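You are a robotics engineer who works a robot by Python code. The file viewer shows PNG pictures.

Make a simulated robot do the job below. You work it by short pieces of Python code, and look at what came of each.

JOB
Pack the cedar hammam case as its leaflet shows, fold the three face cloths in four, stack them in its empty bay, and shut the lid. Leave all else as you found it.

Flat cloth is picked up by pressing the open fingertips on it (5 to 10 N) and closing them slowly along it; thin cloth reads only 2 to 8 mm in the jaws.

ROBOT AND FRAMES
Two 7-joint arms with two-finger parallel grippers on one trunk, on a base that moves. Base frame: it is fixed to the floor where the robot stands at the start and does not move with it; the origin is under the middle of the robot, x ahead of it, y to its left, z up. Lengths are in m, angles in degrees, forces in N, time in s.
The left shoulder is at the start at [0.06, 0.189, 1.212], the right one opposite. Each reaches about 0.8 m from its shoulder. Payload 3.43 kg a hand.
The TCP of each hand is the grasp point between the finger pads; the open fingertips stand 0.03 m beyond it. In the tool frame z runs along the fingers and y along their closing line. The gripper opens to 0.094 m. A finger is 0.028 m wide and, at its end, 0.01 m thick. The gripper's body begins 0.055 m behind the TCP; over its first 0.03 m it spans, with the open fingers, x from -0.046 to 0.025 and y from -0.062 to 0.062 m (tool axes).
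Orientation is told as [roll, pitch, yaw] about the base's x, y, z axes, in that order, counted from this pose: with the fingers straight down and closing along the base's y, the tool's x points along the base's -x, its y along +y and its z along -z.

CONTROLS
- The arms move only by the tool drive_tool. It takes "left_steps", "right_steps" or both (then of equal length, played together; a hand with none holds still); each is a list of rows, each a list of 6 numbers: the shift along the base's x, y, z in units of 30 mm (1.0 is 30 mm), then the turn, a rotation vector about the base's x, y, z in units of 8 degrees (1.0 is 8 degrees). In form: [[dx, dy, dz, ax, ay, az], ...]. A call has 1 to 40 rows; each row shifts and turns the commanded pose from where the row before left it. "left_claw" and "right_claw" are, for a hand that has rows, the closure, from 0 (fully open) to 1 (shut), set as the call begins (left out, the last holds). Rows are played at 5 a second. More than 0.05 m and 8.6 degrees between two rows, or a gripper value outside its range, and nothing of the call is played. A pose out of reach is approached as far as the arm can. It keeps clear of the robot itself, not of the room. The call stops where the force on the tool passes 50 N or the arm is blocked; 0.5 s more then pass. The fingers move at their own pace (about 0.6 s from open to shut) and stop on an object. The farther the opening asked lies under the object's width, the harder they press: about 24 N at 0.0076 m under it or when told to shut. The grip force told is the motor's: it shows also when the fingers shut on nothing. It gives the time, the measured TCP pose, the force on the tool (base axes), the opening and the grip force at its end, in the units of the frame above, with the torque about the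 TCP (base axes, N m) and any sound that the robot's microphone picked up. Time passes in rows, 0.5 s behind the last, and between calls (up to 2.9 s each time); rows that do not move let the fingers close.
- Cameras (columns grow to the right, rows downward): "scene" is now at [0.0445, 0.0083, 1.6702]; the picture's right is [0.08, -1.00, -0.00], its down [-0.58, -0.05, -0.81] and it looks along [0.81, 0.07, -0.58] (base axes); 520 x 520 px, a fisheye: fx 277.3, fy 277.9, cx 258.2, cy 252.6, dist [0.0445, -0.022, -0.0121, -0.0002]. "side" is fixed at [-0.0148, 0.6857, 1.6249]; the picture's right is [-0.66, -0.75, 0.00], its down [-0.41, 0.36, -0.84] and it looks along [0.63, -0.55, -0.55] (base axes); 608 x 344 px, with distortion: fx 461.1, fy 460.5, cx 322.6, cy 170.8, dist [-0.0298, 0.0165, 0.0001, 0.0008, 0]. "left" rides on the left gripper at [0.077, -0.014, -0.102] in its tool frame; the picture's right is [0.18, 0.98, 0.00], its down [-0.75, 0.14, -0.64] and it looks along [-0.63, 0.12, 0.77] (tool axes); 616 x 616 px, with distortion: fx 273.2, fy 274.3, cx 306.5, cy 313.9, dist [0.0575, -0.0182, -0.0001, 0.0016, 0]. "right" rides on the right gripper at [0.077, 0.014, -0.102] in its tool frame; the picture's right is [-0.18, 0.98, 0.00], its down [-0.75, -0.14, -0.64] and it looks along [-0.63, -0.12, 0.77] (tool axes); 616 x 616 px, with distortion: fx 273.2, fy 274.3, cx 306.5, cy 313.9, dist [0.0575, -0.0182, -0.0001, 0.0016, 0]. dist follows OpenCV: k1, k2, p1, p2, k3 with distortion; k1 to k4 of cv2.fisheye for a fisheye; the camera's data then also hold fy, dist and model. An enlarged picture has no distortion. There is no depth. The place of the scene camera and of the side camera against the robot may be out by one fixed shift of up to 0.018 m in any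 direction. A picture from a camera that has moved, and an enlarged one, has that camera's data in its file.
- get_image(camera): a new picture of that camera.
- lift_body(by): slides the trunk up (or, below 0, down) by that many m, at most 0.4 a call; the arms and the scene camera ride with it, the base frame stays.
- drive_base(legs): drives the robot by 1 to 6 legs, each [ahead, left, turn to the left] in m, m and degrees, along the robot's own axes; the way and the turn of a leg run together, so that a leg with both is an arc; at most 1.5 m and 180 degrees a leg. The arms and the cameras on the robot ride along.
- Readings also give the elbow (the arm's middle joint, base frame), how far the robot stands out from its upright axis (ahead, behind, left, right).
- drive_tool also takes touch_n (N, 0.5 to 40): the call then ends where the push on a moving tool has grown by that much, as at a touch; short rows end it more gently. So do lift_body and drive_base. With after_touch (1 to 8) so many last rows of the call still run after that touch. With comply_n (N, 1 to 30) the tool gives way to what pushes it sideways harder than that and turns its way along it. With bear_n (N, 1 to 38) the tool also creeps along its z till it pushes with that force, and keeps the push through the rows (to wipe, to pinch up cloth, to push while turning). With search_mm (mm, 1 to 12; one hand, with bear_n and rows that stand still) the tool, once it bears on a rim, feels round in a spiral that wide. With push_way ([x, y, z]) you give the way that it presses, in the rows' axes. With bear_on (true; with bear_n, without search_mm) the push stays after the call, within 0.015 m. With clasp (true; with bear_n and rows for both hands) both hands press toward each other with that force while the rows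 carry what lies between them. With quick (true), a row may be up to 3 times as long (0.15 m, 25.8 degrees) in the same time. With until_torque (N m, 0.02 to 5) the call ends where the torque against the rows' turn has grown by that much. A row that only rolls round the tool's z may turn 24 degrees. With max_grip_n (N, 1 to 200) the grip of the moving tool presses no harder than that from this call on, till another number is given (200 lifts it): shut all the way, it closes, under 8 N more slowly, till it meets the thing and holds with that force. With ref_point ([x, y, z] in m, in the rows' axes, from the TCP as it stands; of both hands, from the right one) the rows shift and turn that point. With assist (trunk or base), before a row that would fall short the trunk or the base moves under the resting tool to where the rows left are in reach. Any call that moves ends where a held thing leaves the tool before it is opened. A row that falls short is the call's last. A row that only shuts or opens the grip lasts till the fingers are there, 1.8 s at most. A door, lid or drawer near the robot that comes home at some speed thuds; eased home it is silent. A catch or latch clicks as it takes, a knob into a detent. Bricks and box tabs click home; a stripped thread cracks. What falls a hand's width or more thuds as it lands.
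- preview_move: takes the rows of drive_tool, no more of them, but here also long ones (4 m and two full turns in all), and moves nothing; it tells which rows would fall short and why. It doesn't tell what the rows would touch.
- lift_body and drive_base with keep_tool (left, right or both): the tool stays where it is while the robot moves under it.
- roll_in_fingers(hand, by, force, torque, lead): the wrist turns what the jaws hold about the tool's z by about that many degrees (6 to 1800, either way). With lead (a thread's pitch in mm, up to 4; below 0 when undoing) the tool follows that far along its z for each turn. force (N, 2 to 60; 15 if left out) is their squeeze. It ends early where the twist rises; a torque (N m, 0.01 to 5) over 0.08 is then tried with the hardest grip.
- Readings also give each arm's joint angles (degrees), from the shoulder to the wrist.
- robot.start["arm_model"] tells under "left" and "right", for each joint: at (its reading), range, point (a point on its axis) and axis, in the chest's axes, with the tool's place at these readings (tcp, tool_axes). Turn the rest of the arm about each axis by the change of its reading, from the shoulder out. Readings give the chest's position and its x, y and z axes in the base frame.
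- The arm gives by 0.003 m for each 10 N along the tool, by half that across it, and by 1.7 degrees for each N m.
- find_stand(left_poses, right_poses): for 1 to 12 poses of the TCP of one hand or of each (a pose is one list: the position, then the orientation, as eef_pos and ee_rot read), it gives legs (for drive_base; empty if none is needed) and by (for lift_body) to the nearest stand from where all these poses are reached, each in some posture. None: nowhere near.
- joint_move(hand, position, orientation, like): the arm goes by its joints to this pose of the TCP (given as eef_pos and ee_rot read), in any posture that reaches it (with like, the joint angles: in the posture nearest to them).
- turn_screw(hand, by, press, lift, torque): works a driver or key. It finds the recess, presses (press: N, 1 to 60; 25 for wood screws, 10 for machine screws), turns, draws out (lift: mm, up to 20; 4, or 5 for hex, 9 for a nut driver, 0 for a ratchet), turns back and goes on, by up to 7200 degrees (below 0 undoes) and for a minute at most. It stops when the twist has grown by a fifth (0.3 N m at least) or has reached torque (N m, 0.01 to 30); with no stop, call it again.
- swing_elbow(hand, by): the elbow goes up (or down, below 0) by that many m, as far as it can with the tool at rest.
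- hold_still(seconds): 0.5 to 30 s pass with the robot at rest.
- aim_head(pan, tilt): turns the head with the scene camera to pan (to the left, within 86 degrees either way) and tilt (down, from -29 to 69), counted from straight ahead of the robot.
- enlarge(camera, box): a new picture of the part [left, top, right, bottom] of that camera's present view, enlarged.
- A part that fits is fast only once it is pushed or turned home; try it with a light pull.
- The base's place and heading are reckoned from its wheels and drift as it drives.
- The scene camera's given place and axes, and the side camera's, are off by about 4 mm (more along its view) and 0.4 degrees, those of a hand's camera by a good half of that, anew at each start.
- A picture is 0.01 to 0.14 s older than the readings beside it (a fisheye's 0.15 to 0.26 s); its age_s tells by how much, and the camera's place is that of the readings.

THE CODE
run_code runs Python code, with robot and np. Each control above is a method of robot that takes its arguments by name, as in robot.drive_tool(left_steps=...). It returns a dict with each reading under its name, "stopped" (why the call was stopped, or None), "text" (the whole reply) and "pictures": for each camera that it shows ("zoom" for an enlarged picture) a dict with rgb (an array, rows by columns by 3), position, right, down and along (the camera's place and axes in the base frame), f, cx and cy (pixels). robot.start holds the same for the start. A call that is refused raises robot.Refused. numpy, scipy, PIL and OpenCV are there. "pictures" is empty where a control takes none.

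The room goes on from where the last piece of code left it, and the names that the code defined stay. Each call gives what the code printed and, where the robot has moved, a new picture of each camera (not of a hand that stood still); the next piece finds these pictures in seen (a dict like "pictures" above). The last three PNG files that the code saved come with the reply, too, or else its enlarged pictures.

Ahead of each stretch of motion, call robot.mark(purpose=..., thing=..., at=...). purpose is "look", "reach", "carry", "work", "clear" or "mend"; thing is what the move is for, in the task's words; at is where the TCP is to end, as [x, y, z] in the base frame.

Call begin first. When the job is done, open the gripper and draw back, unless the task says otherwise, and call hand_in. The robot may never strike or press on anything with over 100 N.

Request:
begin()

```text
The code runs in /workdir/runs/start0.
clock: 0.0
left_eef_pos: [0.3893, 0.1463, 1.1781]
left_ee_rot: [0.2, -0.2, -0.3]
left_force: [0.0, 0.0, 0.0]
left_torque: [0.0, 0.0, 0.0]
left_grip_width: 0.0938
left_gripper_force: 0.0
left_joint angles: [-7.5, 6.0, 8.8, 111.1, -0.3, 53.9, 7.4]
left_elbow: [0.1499, 0.177, 1.5139]
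right_eef_pos: [0.3152, -0.154, 1.1771]
right_ee_rot: [-0.1, 0.4, -0.5]
right_force: [0.0, 0.0, 0.0]
right_torque: [0.0, 0.0, 0.0]
right_grip_width: 0.0938
right_gripper_force: 0.1
right_joint angles: [-7.8, -6.4, 9.6, 125.8, 0.0, 51.3, 8.3]
right_elbow: [0.086, -0.1852, 1.526]
trunk travel left (down, up): [-0.784, 0.206]
robot x, y, heading: [0.0023, -0.0013, -0.2]
stands out: [0.43, 0.23, 0.26, 0.26]
chest position: [0.001, -0.0, 1.2113]
chest axes: [[1.0, 0.0, -0.0008], [0.0, 1.0, 0.0], [0.0008, 0.0, 1.0]]
head pan, tilt: [4.7, 35.5]
at 0 s; pictures: scene, right, left, side
```

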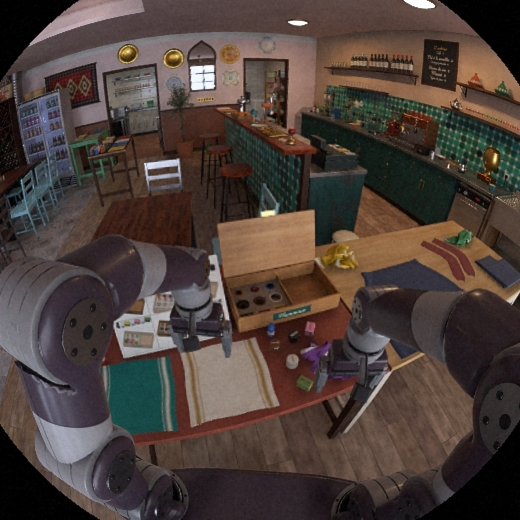

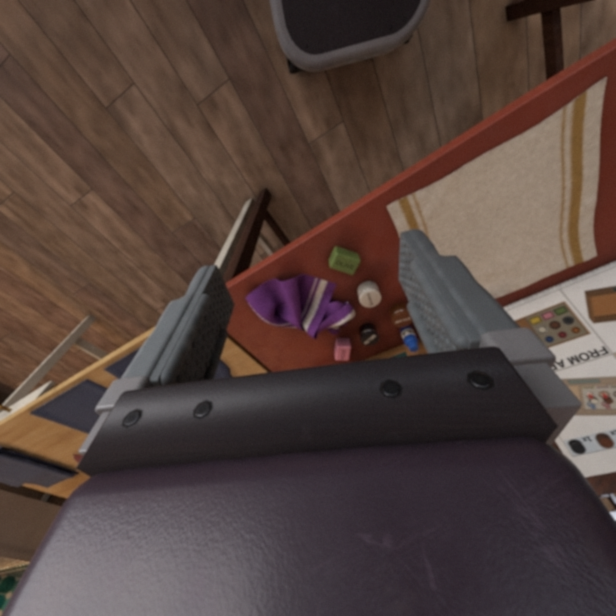

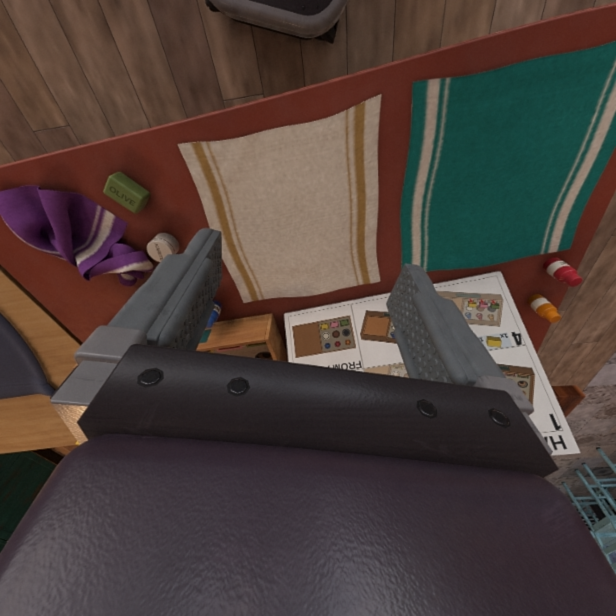

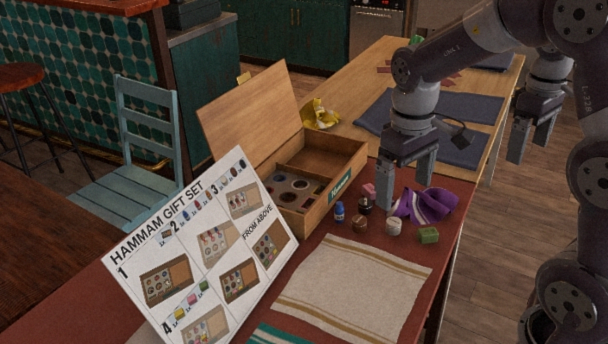

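```python
from PIL import Image
import cv2, os
print(robot.start.keys())
for k,v in robot.start['pictures'].items():
    print(k,{a:b for a,b in v.items() if a!='rgb'})
def Z(cam,box,name):
    r=robot.enlarge(camera=cam,box=box)
    p=r['pictures']['zoom']
    Image.fromarray(p['rgb']).save(name+'.png')
    return p
z1=Z('side',[95,135,305,344],'z1')
z2=Z('side',[240,120,380,250],'z2')
z3=Z('side',[320,165,470,265],'z3')
print({a:b for a,b in z1.items() if a!='rgb'}, z1['rgb'].shape)
print(robot.start['arm_model'])
```

```text
dict_keys(['stopped', 'text', 'clock', 'left_eef_pos', 'left_ee_rot', 'left_force', 'left_torque', 'left_grip_width', 'left_gripper_force', 'left_joint angles', 'left_elbow', 'right_eef_pos', 'right_ee_rot', 'right_force', 'right_torque', 'right_grip_width', 'right_gripper_force', 'right_joint angles', 'right_elbow', 'trunk travel left (down, up)', 'robot x, y, heading', 'stands out', 'chest position', 'chest axes', 'head pan, tilt', 'pictures', 'arm_model'])
scene {'position': array([0.0445, 0.0083, 1.6702]), 'right': array([ 8.130e-02, -9.967e-01, -1.000e-04]), 'down': array([-0.5794, -0.0472, -0.8137]), 'along': array([ 0.811 ,  0.0662, -0.5813]), 'f': 277.3, 'cx': 258.2, 'cy': 252.6, 'fy': 277.9, 'dist': array([ 0.0445, -0.022 , -0.0121, -0.0002]), 'model': 'fisheye', 'age_s': 0.222}
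right {'position': array([ 0.2392, -0.1386,  1.2798]), 'right': array([ 0.1911,  0.9816, -0.0028]), 'down': array([ 0.7569, -0.1455,  0.6372]), 'along': array([ 0.625 , -0.1238, -0.7708]), 'f': 273.2, 'cx': 306.5, 'cy': 313.9, 'fy': 274.3, 'dist': array([ 0.0575, -0.0182, -0.0001,  0.0016,  0.    ]), 'model': 'radial', 'age_s': 0.023}
left {'position': array([0.312 , 0.1315, 1.2798]), 'right': array([-0.18  ,  0.9836,  0.0025]), 'down': array([0.7515, 0.1359, 0.6456]), 'along': array([ 0.6347,  0.1181, -0.7637]), 'f': 273.2, 'cx': 306.5, 'cy': 313.9, 'fy': 274.3, 'dist': array([ 0.0575, -0.0182, -0.0001,  0.0016,  0.    ]), 'model': 'radial', 'age_s': 0.053}
side {'position': array([-0.0148,  0.6857,  1.6249]), 'right': array([-0.6586, -0.7525,  0.    ]), 'down': array([-0.4128,  0.3613, -0.8361]), 'along': array([ 0.6291, -0.5506, -0.5486]), 'f': 461.1, 'cx': 322.6, 'cy': 170.8, 'fy': 460.5, 'dist': array([-0.0298,  0.0165,  0.0001,  0.0008,  0.    ]), 'model': 'radial', 'age_s': 0.03}
{'position': array([-0.0148,  0.6857,  1.6249]), 'right': array([-0.6586, -0.7525,  0.    ]), 'down': array([-0.4128,  0.3613, -0.8361]), 'along': array([ 0.6291, -0.5506, -0.5486]), 'f': 754.4, 'cx': 506.5, 'cy': 58.9, 'age_s': 0.03} (346, 608, 3)
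{'left': {'at': [-7.53, 5.98, 8.83, 111.07, -0.34, 53.87, 7.44], 'range': [[-129.0, 129.0], [-18.0, 155.0], [-26.0, 95.0], [2.0, 147.0], [-164.0, 164.0], [-115.0, 55.0], [-172.0, 172.0]], 'point': [[0.0591, 0.1889, -0.0996], [0.059, 0.1889, 0.0004], [0.0753, 0.1867, 0.1584], [0.1487, 0.177, 0.303], [0.2384, 0.1651, 0.2805], [0.3862, 0.1456, 0.1728], [0.3866, 0.1459, 0.1028]], 'axis': [[-0.0008, 0.0, 1.0], [0.131, 0.9914, 0.0001], [0.131, 0.9914, 0.0001], [0.131, 0.9914, 0.0001], [-0.8037, 0.1061, 0.5855], [0.1344, 0.9909, 0.0049], [-0.0058, -0.0042, 1.0]], 'slides': [False, False, False, False, False, False, False], 'tcp': [0.3874, 0.1465, -0.0322], 'tool_axes': [[-1.0, 0.0051, -0.0057], [0.0051, 1.0, 0.0042], [0.0058, 0.0042, -1.0]]}, 'right': {'at': [-7.84, -6.39, 9.61, 125.79, 0.0, 51.33, 8.3], 'range': [[-129.0, 129.0], [-18.0, 155.0], [-26.0, 95.0], [2.0, 147.0], [-164.0, 164.0], [-115.0, 55.0], [-172.0, 172.0]], 'point': [[0.0591, -0.1888, -0.0995], [0.059, -0.1888, 0.0005], [0.0414, -0.1912, 0.1582], [0.0844, -0.1853, 0.3148], [0.1727, -0.1731, 0.2873], [0.3144, -0.1536, 0.1717], [0.314, -0.1537, 0.1017]], 'axis': [[0.0008, 0.0, -1.0], [-0.1364, 0.9907, -0.0001], [-0.1364, 0.9907, -0.0001], [-0.1364, 0.9907, -0.0001], [0.7702, 0.1059, -0.6289], [-0.1364, 0.9907, -0.0002], [-0.0051, -0.0009, -1.0]], 'slides': [False, False, False, False, False, False, False], 'tcp': [0.3133, -0.1538, -0.0333], 'tool_axes': [[-1.0, 0.0081, 0.0051], [0.0081, 1.0, -0.0009], [-0.0051, -0.0009, -1.0]]}}
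at 0 s; pictures: z1.png, z2.png, z3.png
```

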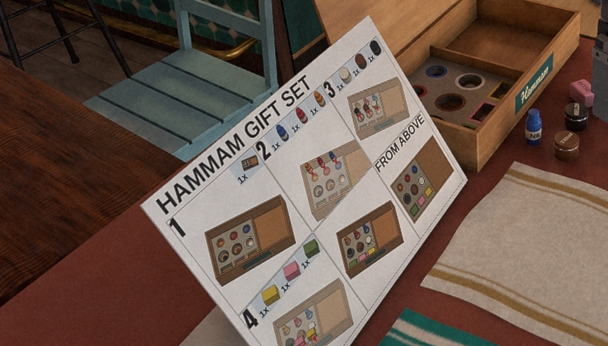

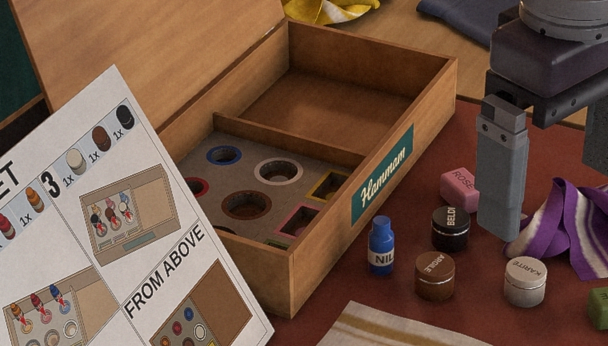

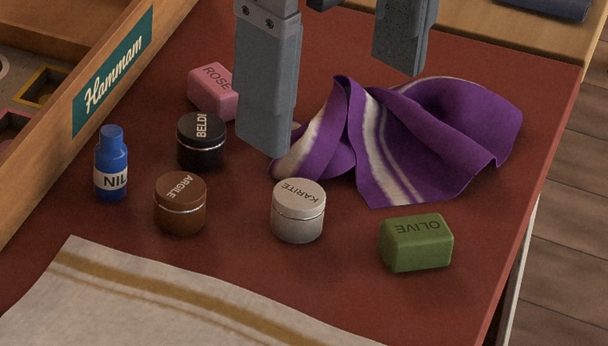

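```python
z1=Z('side',[235,205,300,285],'z1')
z2=Z('side',[110,225,215,320],'z2')
z3=Z('side',[165,155,270,240],'z3')
```

```text
at 0 s; pictures: z1.png, z2.png, z3.png
```

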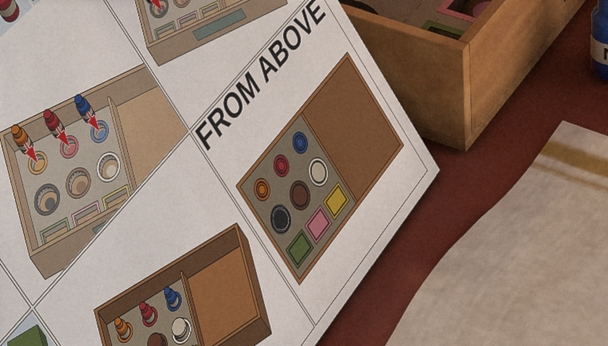

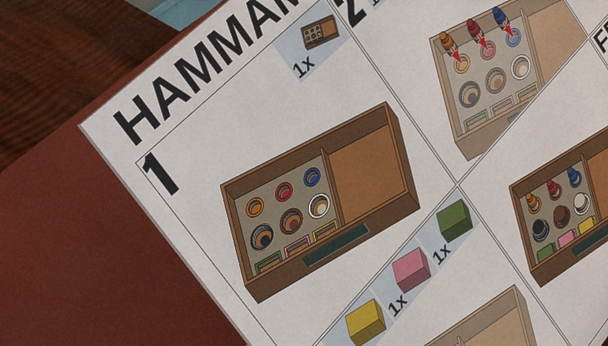

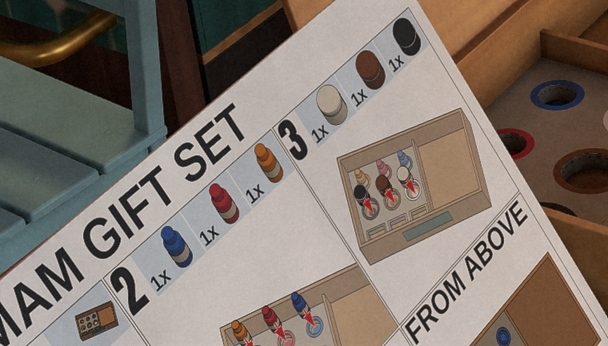

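```python
z1=Z('side',[150,255,270,344],'z1')
z2=Z('scene',[205,200,355,350],'z2')
z3=Z('scene',[85,240,245,400],'z3')
```

```text
at 0 s; pictures: z1.png, z2.png, z3.png
```

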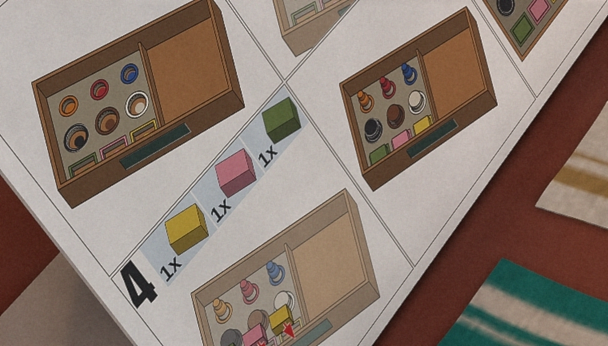

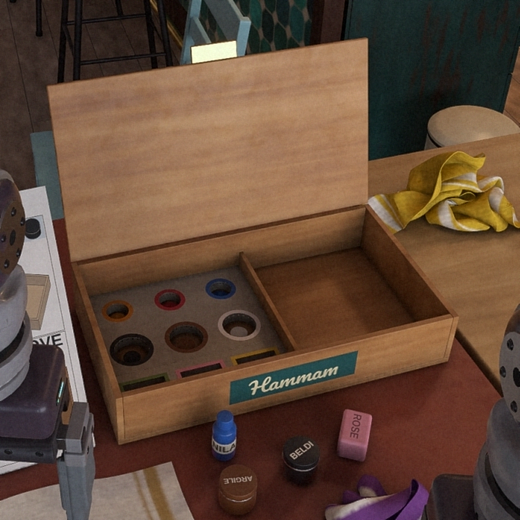

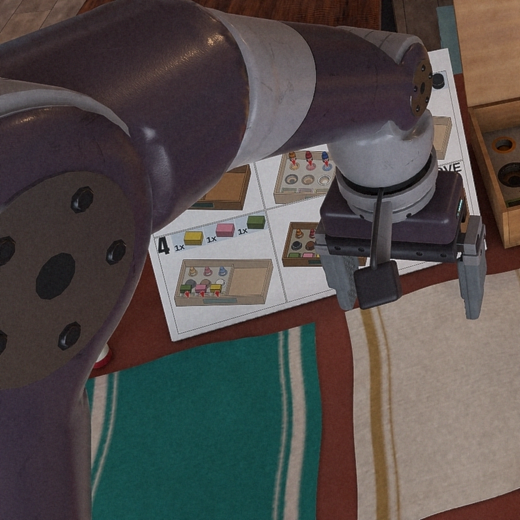

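```python
z1=Z('left',[416,150,616,450],'z1')
z2=Z('right',[230,220,430,380],'z2')
z3=Z('scene',[270,290,400,420],'z3')
```

```text
at 0 s; pictures: z1.png, z2.png, z3.png
```

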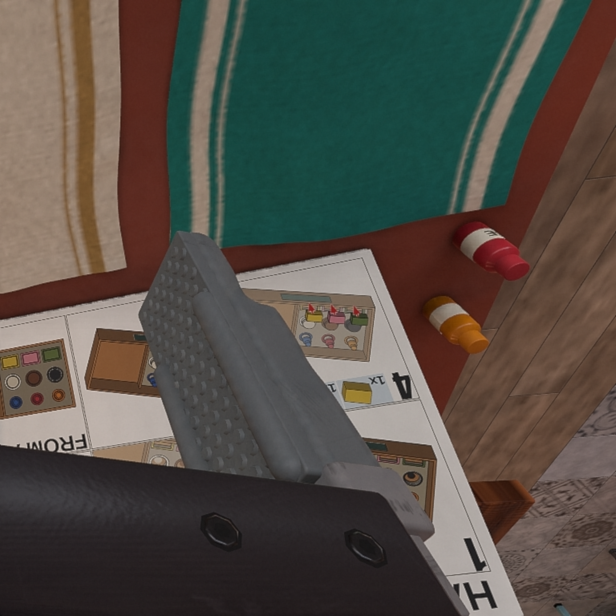

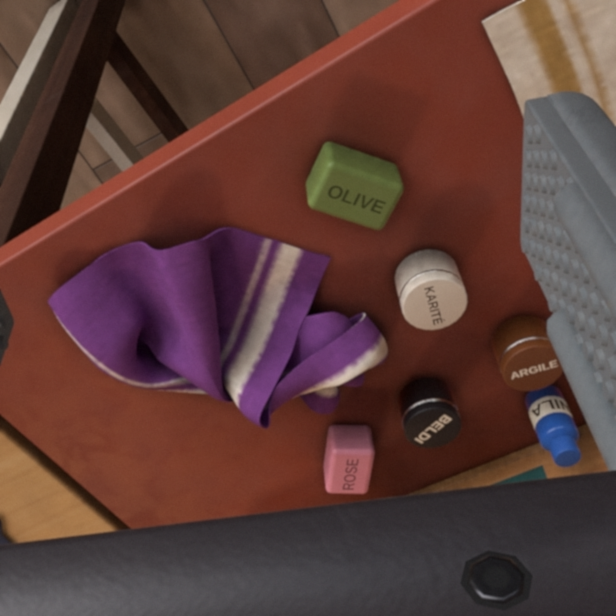

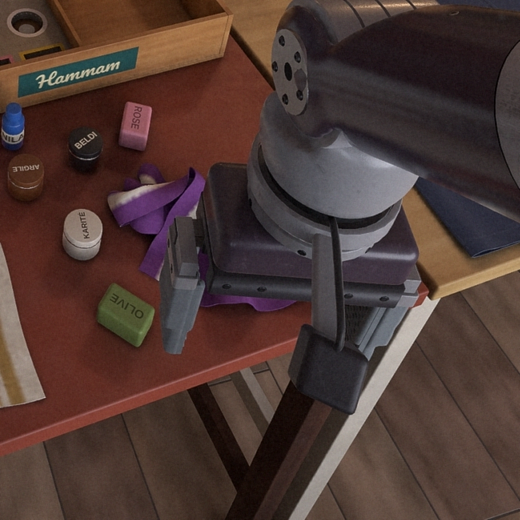

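```python
import json
from scipy.spatial.transform import Rotation as Rot
def Rm(p): return np.array([p['right'],p['down'],p['along']],float)
def KD(p):
    return np.array([[p['f'],0,p['cx']],[0,p.get('fy',p['f']),p['cy']],[0,0,1.]])
def ray(p,uv):
    uv=np.array(uv,float).reshape(-1,1,2)
    K=KD(p); m=p.get('model')
    if m=='fisheye': n=cv2.fisheye.undistortPoints(uv,K,np.array(p['dist'],float))
    elif m=='radial': n=cv2.undistortPointsIter(uv,K,np.array(p['dist'],float),None,None,(cv2.TERM_CRITERIA_COUNT,50,0))
    else: n=(uv-[p['cx'],p['cy']])/p['f']
    n=n.reshape(-1,2); d=np.c_[n,np.ones(len(n))]@Rm(p)
    return d/np.linalg.norm(d,axis=1,keepdims=True)
def onz(p,uv,z):
    d=ray(p,uv); o=np.array(p['position'],float)
    r=o+d*((z-o[2])/d[:,2:3])
    return r[0] if len(r)==1 else r
def proj(p,X):
    X=np.array(X,float).reshape(-1,3)
    c=(X-np.array(p['position']))@Rm(p).T
    K=KD(p); m=p.get('model')
    if m=='fisheye':
        r=np.hypot(c[:,0],c[:,1]); th=np.arctan2(r,c[:,2]); k=p['dist']
        td=th*(1+k[0]*th**2+k[1]*th**4+k[2]*th**6+k[3]*th**8)
        n=c[:,:2]*(td/np.maximum(r,1e-9))[:,None]
    else:
        n=c[:,:2]/c[:,2:3]
        if m=='radial':
            k1,k2,p1,p2,k3=p['dist']; x,y=n.T; r2=x*x+y*y; f=1+k1*r2+k2*r2**2+k3*r2**3
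            n=np.c_[x*f+2*p1*x*y+p2*(r2+2*x*x), y*f+p1*(r2+2*y*y)+2*p2*x*y]
    return n*[K[0,0],K[1,1]]+[K[0,2],K[1,2]]
def tri(*obs):
    A=np.zeros((3,3));b=np.zeros(3);L=[]
    for p,uv in obs:
        d=ray(p,uv)[0];o=np.array(p['position'],float);M=np.eye(3)-np.outer(d,d);A+=M;b+=M@o;L.append((M,o))
    X=np.linalg.solve(A,b)
    return np.round(X,4),[round(float(np.linalg.norm(M@(X-o)))*1000,1) for M,o in L]
np.set_printoptions(precision=4,suppress=True,linewidth=150)
S0=robot.start['pictures']
sc_box=Z('scene',[205,200,355,350],'a')
sd_box=Z('side',[240,120,380,250],'a')
sd_it=Z('side',[320,165,470,265],'a')
lz=z1; rz=z2; sc_it=z3
os.remove('a.png')
print('rose',tri((rz,(349,470)),(sc_it,(135,118)),(sd_it,(217,78))))
print('olive',tri((rz,(356,199)),(sc_it,(126,309)),(sd_it,(417,227))))
print('karite',tri((rz,(434,302)),(sc_it,(82,226)),(sd_it,(298,194))))
print('beldi',tri((rz,(432,425)),(sc_it,(86,142)),(sd_it,(201,126))))
print('argile',tri((rz,(534,366)),(sc_it,(27,169)),(sd_it,(180,186))))
print('nila',tri((rz,(567,454)),(sc_it,(13,106)),(sd_it,(110,129))))
print('cream corner',tri((rz,(483,21)),(sc_it,(45,398)),(S0['left'],(179,145))))
print('cream corner2',tri((sc_box,(172,462)),(sd_box,(350,301)),(S0['left'],(244,303))))
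print('box FL top',tri((sc_box,(114,396)),(sd_box,(289,254))))
print('box FL bot',tri((sc_box,(119,444)),(sd_box,(291,319))))
print('box FR top',tri((sc_box,(459,316)),(sd_box,(458,58))))
print('box FR bot',tri((sc_box,(449,361)),(sd_box,(454,106))))
print('box BR top',tri((sc_box,(368,204)),(sd_box,(285,18))))
print('blue',tri((sc_box,(220,288)),(sd_box,(224,155))))
print('white',tri((sc_box,(239,324)),(sd_box,(278,171))))
print('brown',tri((sc_box,(186,337)),(sd_box,(246,205))))
print('lid TR',tri((sc_box,(368,39)),(S0['side'],(284,59))))
print('lid TL',tri((sc_box,(48,86)),(S0['side'],(196,111))))
```

```text
rose (array([ 0.7246, -0.1418,  0.8442]), [6.4, 8.7, 3.0])
olive (array([ 0.4908, -0.114 ,  0.8453]), [5.5, 6.5, 2.6])
karite (array([ 0.5735, -0.0731,  0.8482]), [5.5, 7.5, 3.2])
beldi (array([ 0.6831, -0.0799,  0.8478]), [5.1, 6.9, 2.9])
argile (array([ 0.639 , -0.0113,  0.8493]), [4.4, 6.4, 3.2])
nila (array([0.7012, 0.0064, 0.8775]), [5.7, 8.9, 4.0])
cream corner (array([ 0.4201, -0.0352,  0.8059]), [2.5, 4.7, 2.7])
cream corner2 (array([0.6758, 0.0689, 0.8268]), [1.5, 6.2, 5.3])
box FL top (array([0.6885, 0.1335, 0.9106]), [4.4, 4.4])
box FL bot (array([0.6905, 0.1317, 0.8277]), [4.3, 4.3])
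box FR top (array([ 0.853 , -0.2624,  0.9016]), [4.6, 4.6])
box FR bot (array([ 0.8513, -0.262 ,  0.8309]), [0.8, 0.8])
box BR top (array([ 1.0706, -0.1726,  0.9009]), [4.9, 4.9])
blue (array([0.9353, 0.0286, 0.8498]), [5.1, 5.1])
white (array([0.8717, 0.0013, 0.8483]), [4.9, 4.9])
brown (array([0.8441, 0.0671, 0.8481]), [4.3, 4.3])
lid TR (array([ 1.1286, -0.1503,  1.1277]), [5.2, 5.2])
lid TL (array([0.9679, 0.2433, 1.1304]), [4.8, 4.8])
at 0 s; pictures: 014_zoom.png, 015_zoom.png, 016_zoom.png
```

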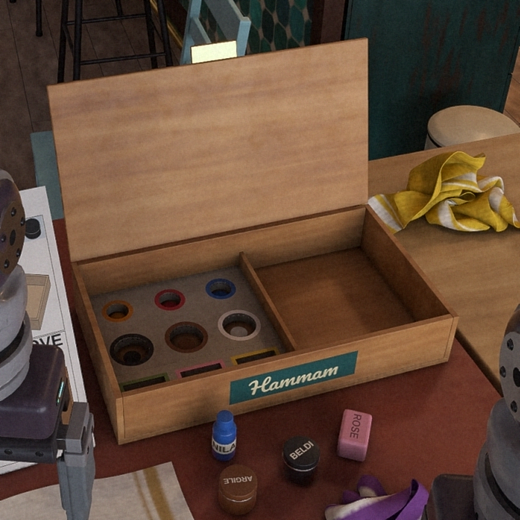

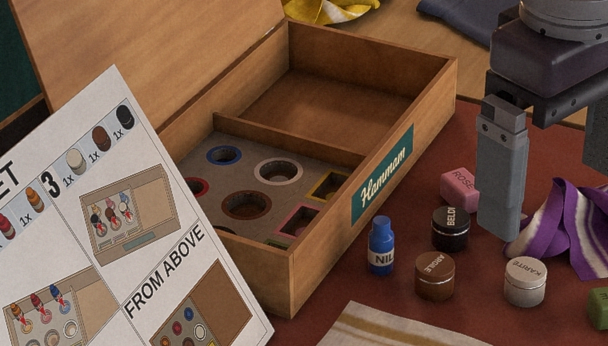

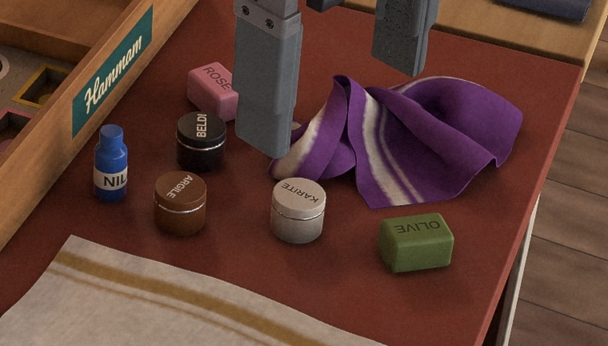

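```python
def ortho(p,z,xr=(0.1,1.2),yr=(-0.5,0.9),res=0.0015,grid=0.1):
    xs=np.arange(xr[1],xr[0],-res); ys=np.arange(yr[1],yr[0],-res)
    X,Y=np.meshgrid(xs,ys,indexing='ij')
    P=np.c_[X.ravel(),Y.ravel(),np.full(X.size,z)]
    uv=proj(p,P); c=(P-np.array(p['position']))@Rm(p).T
    bad=(c[:,2]<0.01) if p.get('model')=='fisheye' else (c[:,2]<0.01)|(np.hypot(c[:,0],c[:,1])>1.65*c[:,2])
    uv[bad]=-10
    uv=uv.reshape(X.shape+(2,)).astype(np.float32)
    im=cv2.remap(np.ascontiguousarray(p['rgb']),uv[...,0],uv[...,1],cv2.INTER_CUBIC)
    if grid:
        for x in np.arange(np.ceil(xr[0]/grid)*grid,xr[1],grid):
            r=int(round((xr[1]-x)/res)); ov=im.copy(); cv2.line(ov,(0,r),(im.shape[1],r),(0,255,255),1); im=cv2.addWeighted(ov,.3,im,.7,0); cv2.putText(im,'%.2f'%x,(2,r-2),0,0.4,(255,255,0),1)
        for y in np.arange(np.ceil(yr[0]/grid)*grid,yr[1],grid):
            c=int(round((yr[1]-y)/res)); ov=im.copy(); cv2.line(ov,(c,0),(c,im.shape[0]),(0,255,255),1); im=cv2.addWeighted(ov,.3,im,.7,0); cv2.putText(im,'%.2f'%y,(c+2,12),0,0.4,(255,255,0),1)
    return im
def save(im,n): Image.fromarray(im).save(n+'.png')
save(ortho(S0['scene'],0.815),'o1');save(ortho(S0['left'],0.815),'o2');save(ortho(S0['side'],0.815),'o3')
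```

```text
at 0 s; pictures: o1.png, o2.png, o3.png
```

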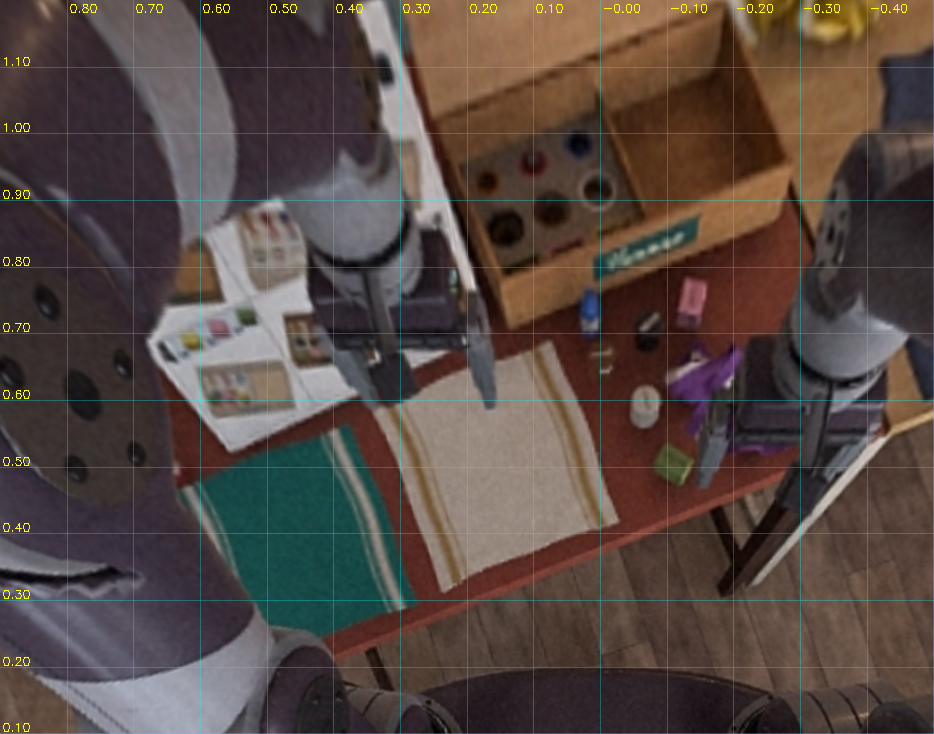

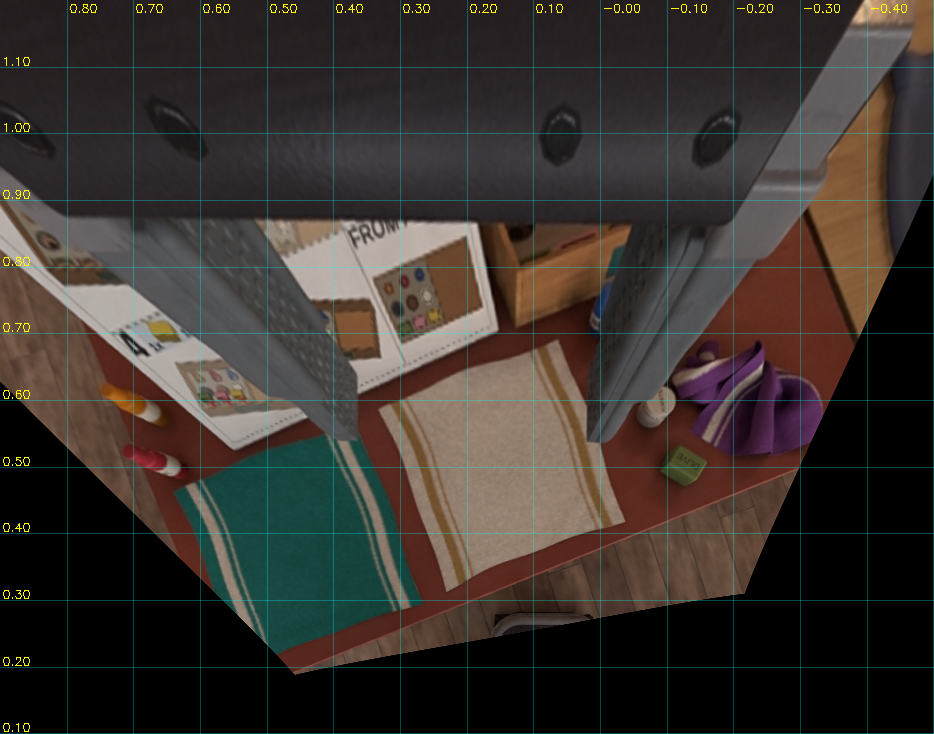

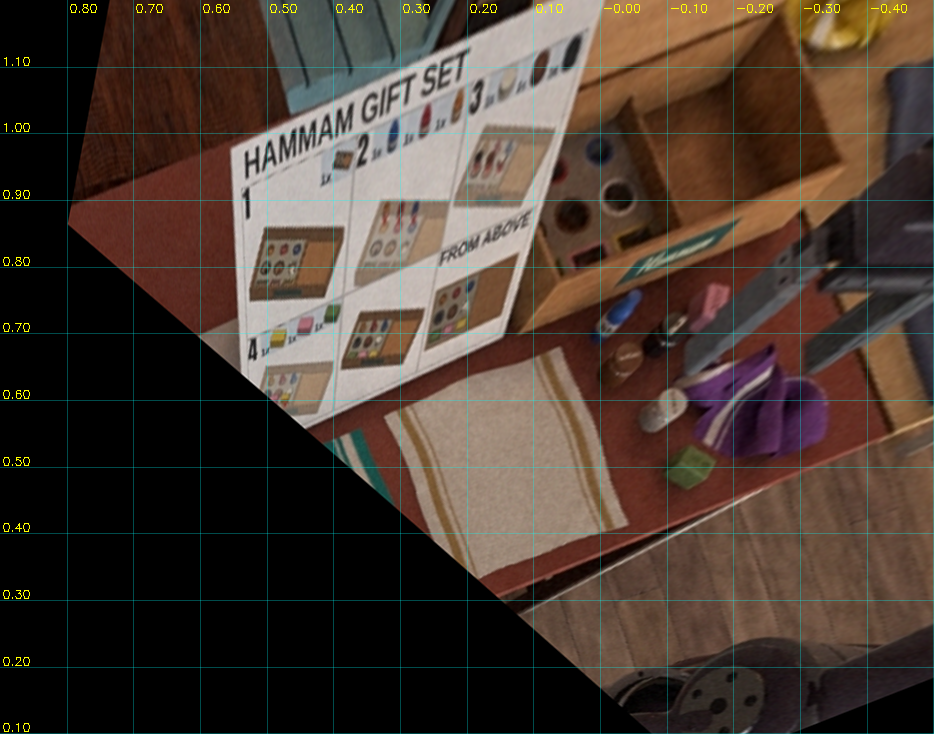

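```python
a=Z('side',[385,175,465,235],'z1')
b=Z('scene',[315,210,520,330],'z2')
c=Z('side',[0,180,200,344],'z3')
```

```text
at 0 s; pictures: z1.png, z2.png, z3.png
```

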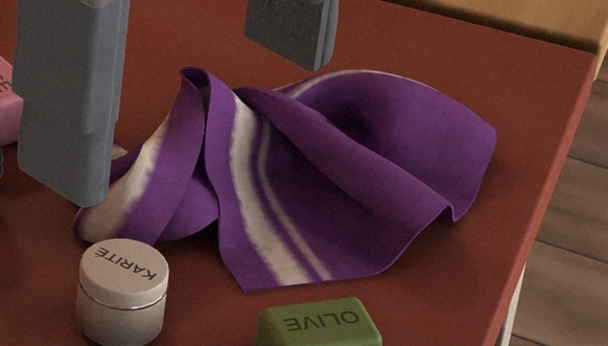

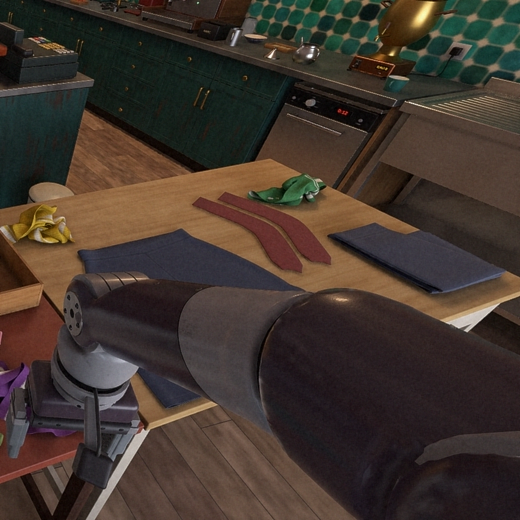

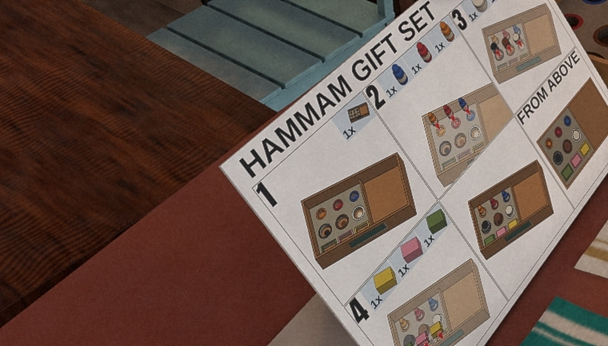

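```python
a=Z('scene',[315,235,365,285],'z1')
b=Z('side',[290,85,350,135],'z2')
c=Z('left',[500,230,616,420],'z3')
```

```text
at 0 s; pictures: z1.png, z2.png, z3.png
```

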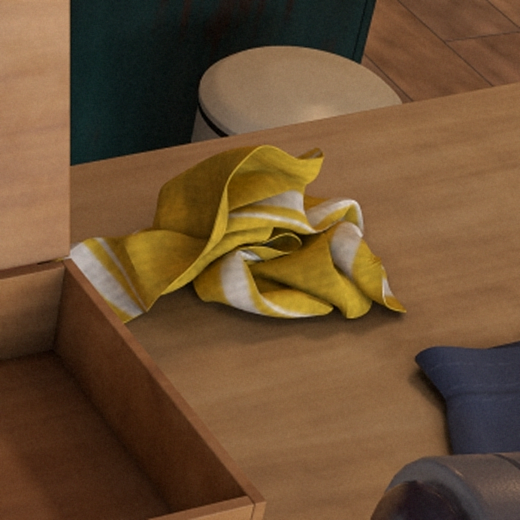

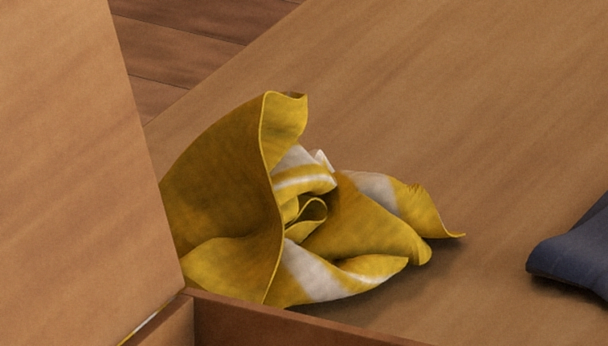

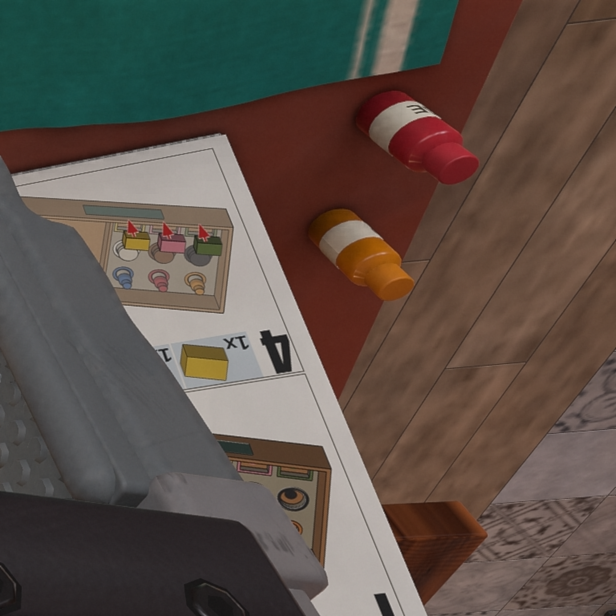

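```python
a=Z('right',[220,0,616,290],'z1')
b=Z('left',[130,0,430,150],'z2')
c=Z('scene',[90,340,420,520],'z3')
```

```text
at 0 s; pictures: z1.png, z2.png, z3.png
```

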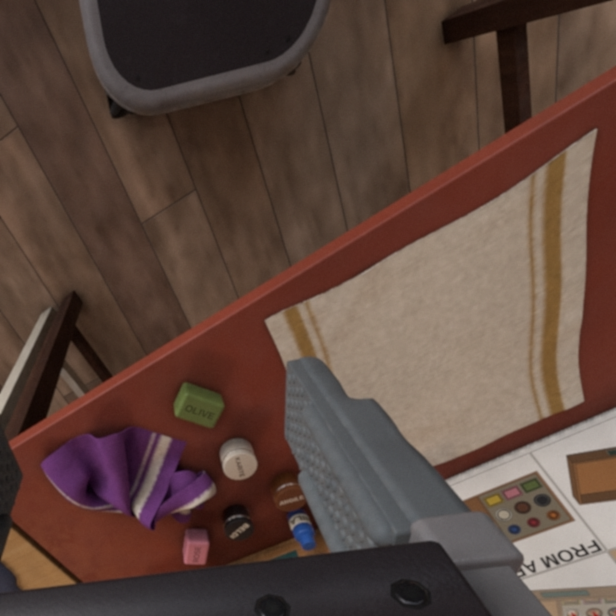

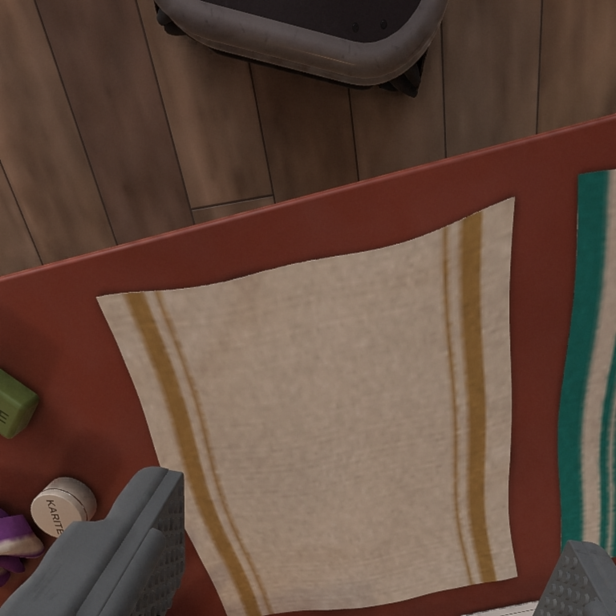

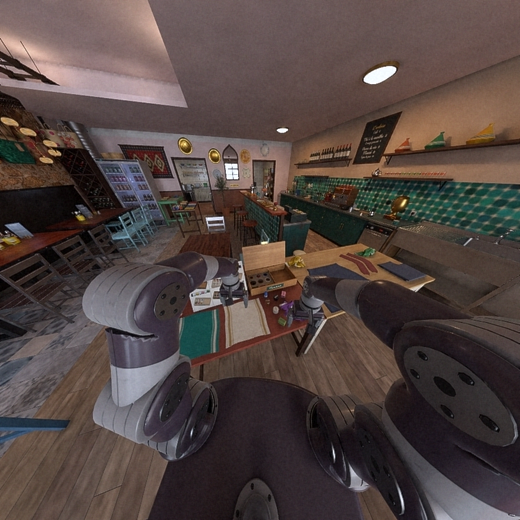

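```python
print('base R wheel',tri((a,(113,117)),(b,(166,31))))
print('base L wheel',tri((a,(294,73)),(b,(416,96))))
for z in (0.15,0.25,0.3): print(z,onz(a,[(150,113),(280,78)],z),onz(b,[(190,38),(370,86)],z))
print('foot R',onz(a,[(75,292),(80,303)],0.02),'foot L',onz(a,[(443,20),(445,42)],0.02), onz(a,[(512,30),(518,125)],0.02))
print(onz(S0['scene'],[(330,437),(153,463)],0.0))
TH=np.radians(22.2); U=np.array([np.cos(TH),np.sin(TH),0]); V=np.array([-np.sin(TH),np.cos(TH),0]); ZZ=np.array([0,0,1.])
def T(u,v,z=0): return u*U+v*V+z*ZZ
def toT(X): X=np.array(X,float); return np.stack([X@U,X@V,X@ZZ],-1)
print(toT(onz(a,[(75,292),(443,20),(512,30),(518,125)],0.02)))
print('edge',toT(onz(S0['left'],[(0,162),(300,88),(616,11)],0.815)))
print('edge',toT(onz(S0['right'],[(230,281),(400,175),(616,48)],0.815)))
print('tabcorner',toT(onz(sc_it,[(430,290)],0.815)))
print('left edge',toT(onz(c if 0 else lz,[(520,250),(445,415),(610,20)],0.815)))
```

```text
base R wheel (array([ 0.2134, -0.1964, -0.0414]), [4.4, 4.4])
base L wheel (array([ 0.2162,  0.2092, -0.0424]), [2.9, 2.9])
0.15 [[ 0.2215 -0.1149  0.15  ]
 [ 0.2191  0.1336  0.15  ]] [[ 0.2322 -0.118   0.15  ]
 [ 0.2342  0.131   0.15  ]]
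0.25 [[ 0.2231 -0.117   0.25  ]
 [ 0.2209  0.1095  0.25  ]] [[ 0.2393 -0.0959  0.25  ]
 [ 0.2411  0.1311  0.25  ]]
0.3 [[ 0.2239 -0.118   0.3   ]
 [ 0.2217  0.0975  0.3   ]] [[ 0.2428 -0.0848  0.3   ]
 [ 0.2446  0.1311  0.3   ]]
foot R [[ 0.5434 -0.3761  0.02  ]
 [ 0.5736 -0.3706  0.02  ]] foot L [[0.1929 0.4794 0.02  ]
 [0.2262 0.4908 0.02  ]] [[0.2338 0.6175 0.02  ]
 [0.3942 0.68   0.02  ]]
[[ 0.5636 -0.3705  0.    ]
 [ 0.287   0.6262  0.    ]]
[[ 0.361  -0.5535  0.02  ]
 [ 0.3598  0.371   0.02  ]
 [ 0.4498  0.4834  0.02  ]
 [ 0.6219  0.4807  0.02  ]]
edge [[ 0.3444 -0.458   0.815 ]
 [ 0.3493 -0.0061  0.815 ]
 [ 0.3583  0.3575  0.815 ]]
edge [[ 0.335  -0.512   0.815 ]
 [ 0.3377 -0.1595  0.815 ]
 [ 0.348   0.1026  0.815 ]]
tabcorner [ 0.3503 -0.606   0.815 ]
left edge [[0.7268 0.4508 0.815 ]
 [0.9627 0.4541 0.815 ]
 [0.5262 0.4377 0.815 ]]
at 0 s; pictures: none, as the robot has not moved
```

```python
sc_ins=Z('scene',[226,266,296,336],'z1')
sd_ins=Z('side',[262,160,332,220],'z2')
sc_leaf=Z('scene',[110,245,240,375],'z3')
```

```text
at 0 s; pictures: z1.png, z2.png, z3.png
```

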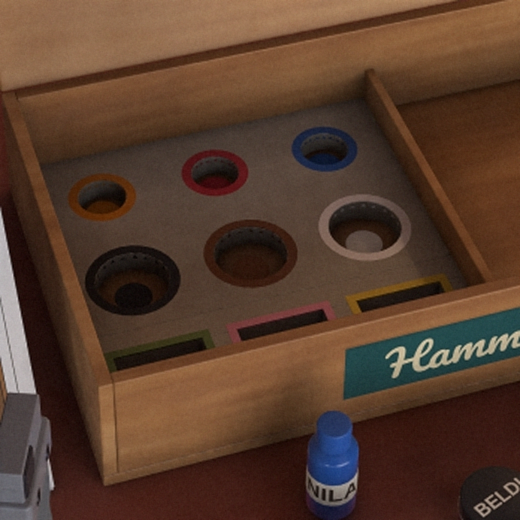

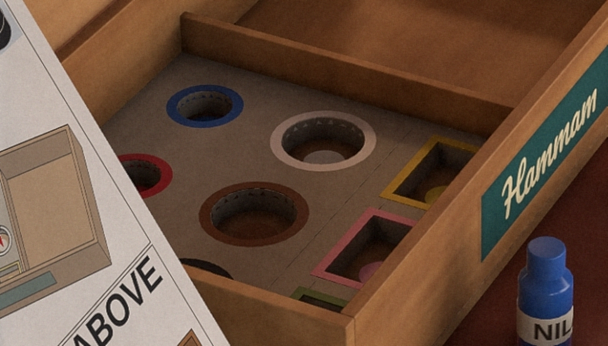

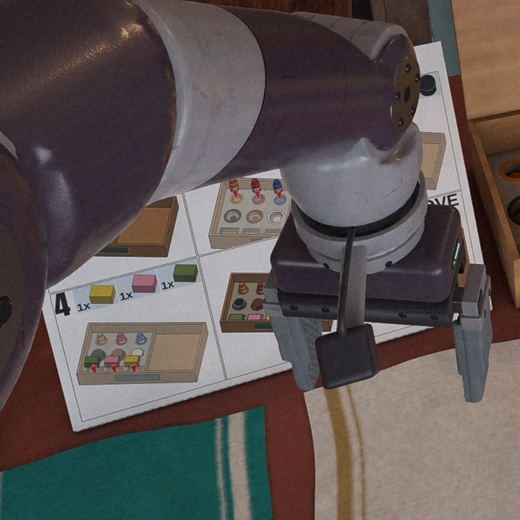

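```python
from scipy.optimize import least_squares
rz2=a; lz2=b
for n,p in dict(sc_box=sc_box,sc_ins=sc_ins,sc_leaf=sc_leaf,sc_it=sc_it).items(): p['cam']='scene'
for p in (sd_box,sd_ins,sd_it): p['cam']='side'
for p in (rz,rz2): p['cam']='right'
for p in (lz,lz2): p['cam']='left'
for k in S0: S0[k]['cam']=k
sd_leaf=Z('side',[95,135,305,344],'z1'); sd_leaf['cam']='side'
sd_cr=Z('side',[260,225,440,344],'z2'); sd_cr['cam']='side'
sc_cr=Z('scene',[160,320,290,440],'z3'); sc_cr['cam']='scene'
```

```text
at 0 s; pictures: z1.png, z2.png, z3.png
```

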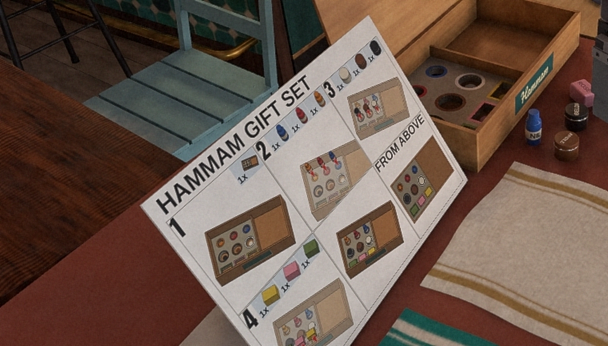

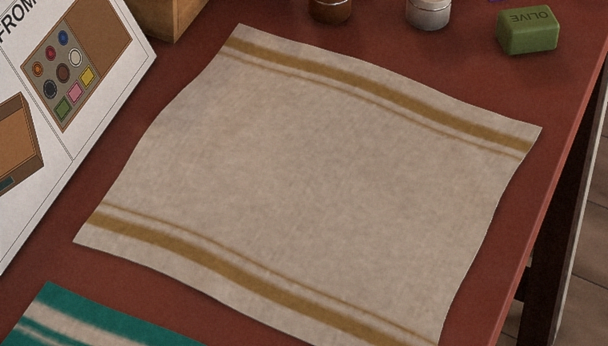

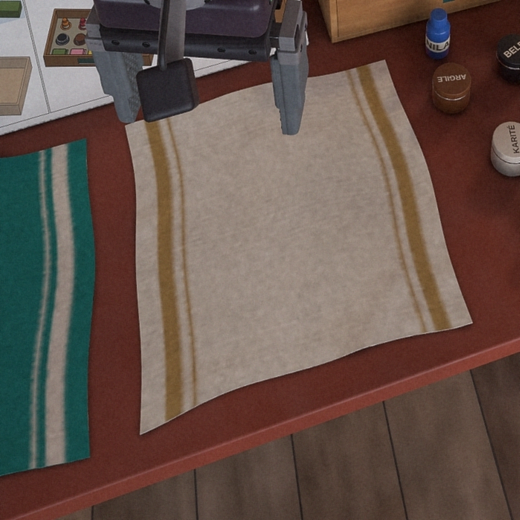

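```python
sc_cr['cam']='scene'
OBS={
'crNR':[(rz2,(265,320)),(lz2,(96,297)),(sc_cr,(472,323)),(sd_cr,(542,127))],
'crNL':[(rz2,(597,128)),(lz2,(515,197)),(sc_cr,(139,435))],
'crFL':[(rz2,(584,402)),(lz2,(517,577)),(sc_cr,(125,125)),(sd_cr,(73,242))],
'crFR':[(S0['left'],(244,303)),(sc_cr,(385,60)),(sd_cr,(239,23))],
'tlFR':[(sc_cr,(86,139)),(sd_cr,(48,281))],
'tlNR':[(sc_cr,(90,457)),(lz2,(579,172))],
'rose':[(rz,(349,470)),(sc_it,(135,118)),(sd_it,(217,78))],
'olive':[(rz,(356,199)),(sc_it,(126,309)),(sd_it,(417,227)),(S0['left'],(122,193))],
'karite':[(rz,(434,302)),(sc_it,(82,226)),(sd_it,(298,194)),(lz2,(56,513))],
'beldi':[(rz,(432,425)),(sc_it,(86,142)),(sd_it,(201,126))],
'argile':[(rz,(534,366)),(sc_cr,(451,78)),(sd_it,(180,186))],
'nila':[(rz,(567,454)),(sc_ins,(334,423)),(sd_ins,(546,247))],
'FLt':[(sc_ins,(100,376)),(sd_ins,(352,320))],
'FRt':[(sc_box,(459,316)),(sd_box,(458,58))],
'BRt':[(sc_box,(368,204)),(sd_box,(285,18))],
'FLb':[(sc_ins,(106,485)),(sd_cr,(175,42))],
'hblue':[(sc_ins,(324,148.5)),(sd_ins,(204.5,105.5))],
'hwhite':[(sc_ins,(364.5,227)),(sd_ins,(323,140.5))],
'hbrown':[(sc_ins,(250.5,253)),(sd_ins,(254,213.5))],
'pinkBL':[(sc_ins,(227,324)),(sd_ins,(310,274))],
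'yelBL':[(sc_ins,(345,296)),(sd_ins,(380,196))],
'yelBR':[(sc_ins,(445,273)),(sd_ins,(433,136))],
'divB':[(sc_ins,(370,70)),(sd_ins,(183,14))],
'lfTR':[(sc_leaf,(440,41)),(sd_leaf,(369,15))],
'lfBL':[(sc_leaf,(74,432)),(lz,(370,250))],
'lfBR':[(S0['left'],(284,312)),(sd_cr,(156,56))],
'lidTR':[(sc_box,(368,39)),(S0['side'],(284,59))],
'lidTL':[(sc_box,(48,86)),(S0['side'],(196,111))],
}
def adj(p,c):
    q=dict(p); R=Rot.from_rotvec(c[3:]).as_matrix()
    q['position']=np.array(p['position'])+c[:3]
    for k in ('right','down','along'): q[k]=R@np.array(p[k])
    return q
names=list(OBS); cams=['scene','side','left','right']
X0=np.array([tri(*OBS[n])[0] for n in names])
def res(x):
    C={k:x[6*i:6*i+6] for i,k in enumerate(cams)}; X=x[24:].reshape(-1,3); r=[]
    for n,Xn in zip(names,X):
        for p,uv in OBS[n]:
            q=adj(p,C[p['cam']]); d=ray(q,uv)[0]; e=Xn-q['position']; dist=np.linalg.norm(e)
            r+=list(np.cross(d,e/dist)/max(1.2/p['f'],0.0008))
    for k in cams:
        s=0.012 if k in('scene','side') else 0.003; sr=0.006 if k in('scene','side') else 0.005
        r+=list(C[k][:3]/s)+list(C[k][3:]/sr)
    zs=[X[names.index(n)][2] for n in ('crNR','crNL','crFL','crFR','tlFR','tlNR')]
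    r+=list((np.array(zs)-np.mean(zs))/0.003)
    return np.array(r)
sol=least_squares(res,np.r_[np.zeros(24),X0.ravel()],loss='soft_l1')
CAL={k:sol.x[6*i:6*i+6] for i,k in enumerate(cams)}
PT=dict(zip(names,sol.x[24:].reshape(-1,3)))
print(np.sqrt(np.mean(sol.fun**2)))
for k in cams: print(k,CAL[k][:3],np.degrees(CAL[k][3:]))
for n in names: print(n,PT[n],toT(PT[n]))
```

```text
0.42212686297507074
scene [ 0.0057 -0.0101 -0.0007] [ 0.0938  0.16   -0.1279]
side [0.0048 0.0042 0.0094] [ 0.2061 -0.0699 -0.2433]
left [ 0.0001 -0.0006 -0.0014] [-0.4629  0.0504  0.2395]
right [-0.0007  0.0009  0.0009] [ 0.0386 -0.357   0.09  ]
crNR [ 0.4171 -0.0391  0.8191] [ 0.3714 -0.1939  0.8191]
crNL [0.3123 0.2263 0.8187] [0.3747 0.0915 0.8187]
crFL [0.5821 0.3271 0.8189] [0.6625 0.083  0.8189]
crFR [0.686  0.0617 0.8179] [ 0.6585 -0.202   0.8179]
tlFR [0.5642 0.3623 0.8182] [0.6593 0.1223 0.8182]
tlNR [0.294  0.2603 0.8194] [0.3706 0.1299 0.8194]
rose [ 0.7298 -0.1458  0.8443] [ 0.6206 -0.4107  0.8443]
olive [ 0.4953 -0.1173  0.8456] [ 0.4142 -0.2958  0.8456]
karite [ 0.5774 -0.0765  0.8489] [ 0.5057 -0.289   0.8489]
beldi [ 0.6878 -0.0828  0.8488] [ 0.6055 -0.3366  0.8488]
argile [ 0.6432 -0.0133  0.8508] [ 0.5905 -0.2554  0.8508]
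nila [0.7047 0.0033 0.8783] [ 0.6537 -0.2632  0.8783]
FLt [0.704  0.1226 0.9012] [ 0.6982 -0.1525  0.9012]
FRt [ 0.866  -0.2752  0.8939] [ 0.6978 -0.582   0.8939]
BRt [ 1.0879 -0.1853  0.8924] [ 0.9373 -0.5826  0.8924]
FLb [0.7047 0.1231 0.818 ] [ 0.699  -0.1523  0.818 ]
hblue [0.9539 0.0181 0.8386] [ 0.8901 -0.3437  0.8386]
hwhite [ 0.8874 -0.0091  0.8381] [ 0.8182 -0.3437  0.8381]
hbrown [0.8606 0.0574 0.8383] [ 0.8185 -0.272   0.8383]
pinkBL [0.8047 0.0666 0.8375] [ 0.7702 -0.2424  0.8375]
yelBL [0.83   0.0006 0.8386] [ 0.7687 -0.3131  0.8386]
yelBR [ 0.8553 -0.0571  0.8358] [ 0.7703 -0.376   0.8358]
divB [ 1.0069 -0.0086  0.86  ] [ 0.929  -0.3884  0.86  ]
lfTR [0.8355 0.2124 1.0861] [ 0.8539 -0.119   1.0861]
lfBL [0.5172 0.5331 0.8279] [0.6803 0.2981 0.8279]
lfBR [0.6983 0.1504 0.8219] [ 0.7033 -0.1246  0.8219]
lidTR [ 1.1465 -0.1632  1.1225] [ 0.9998 -0.5843  1.1225]
lidTL [0.9881 0.2358 1.1242] [ 1.0039 -0.155   1.1242]
at 0 s; pictures: none, as the robot has not moved
```

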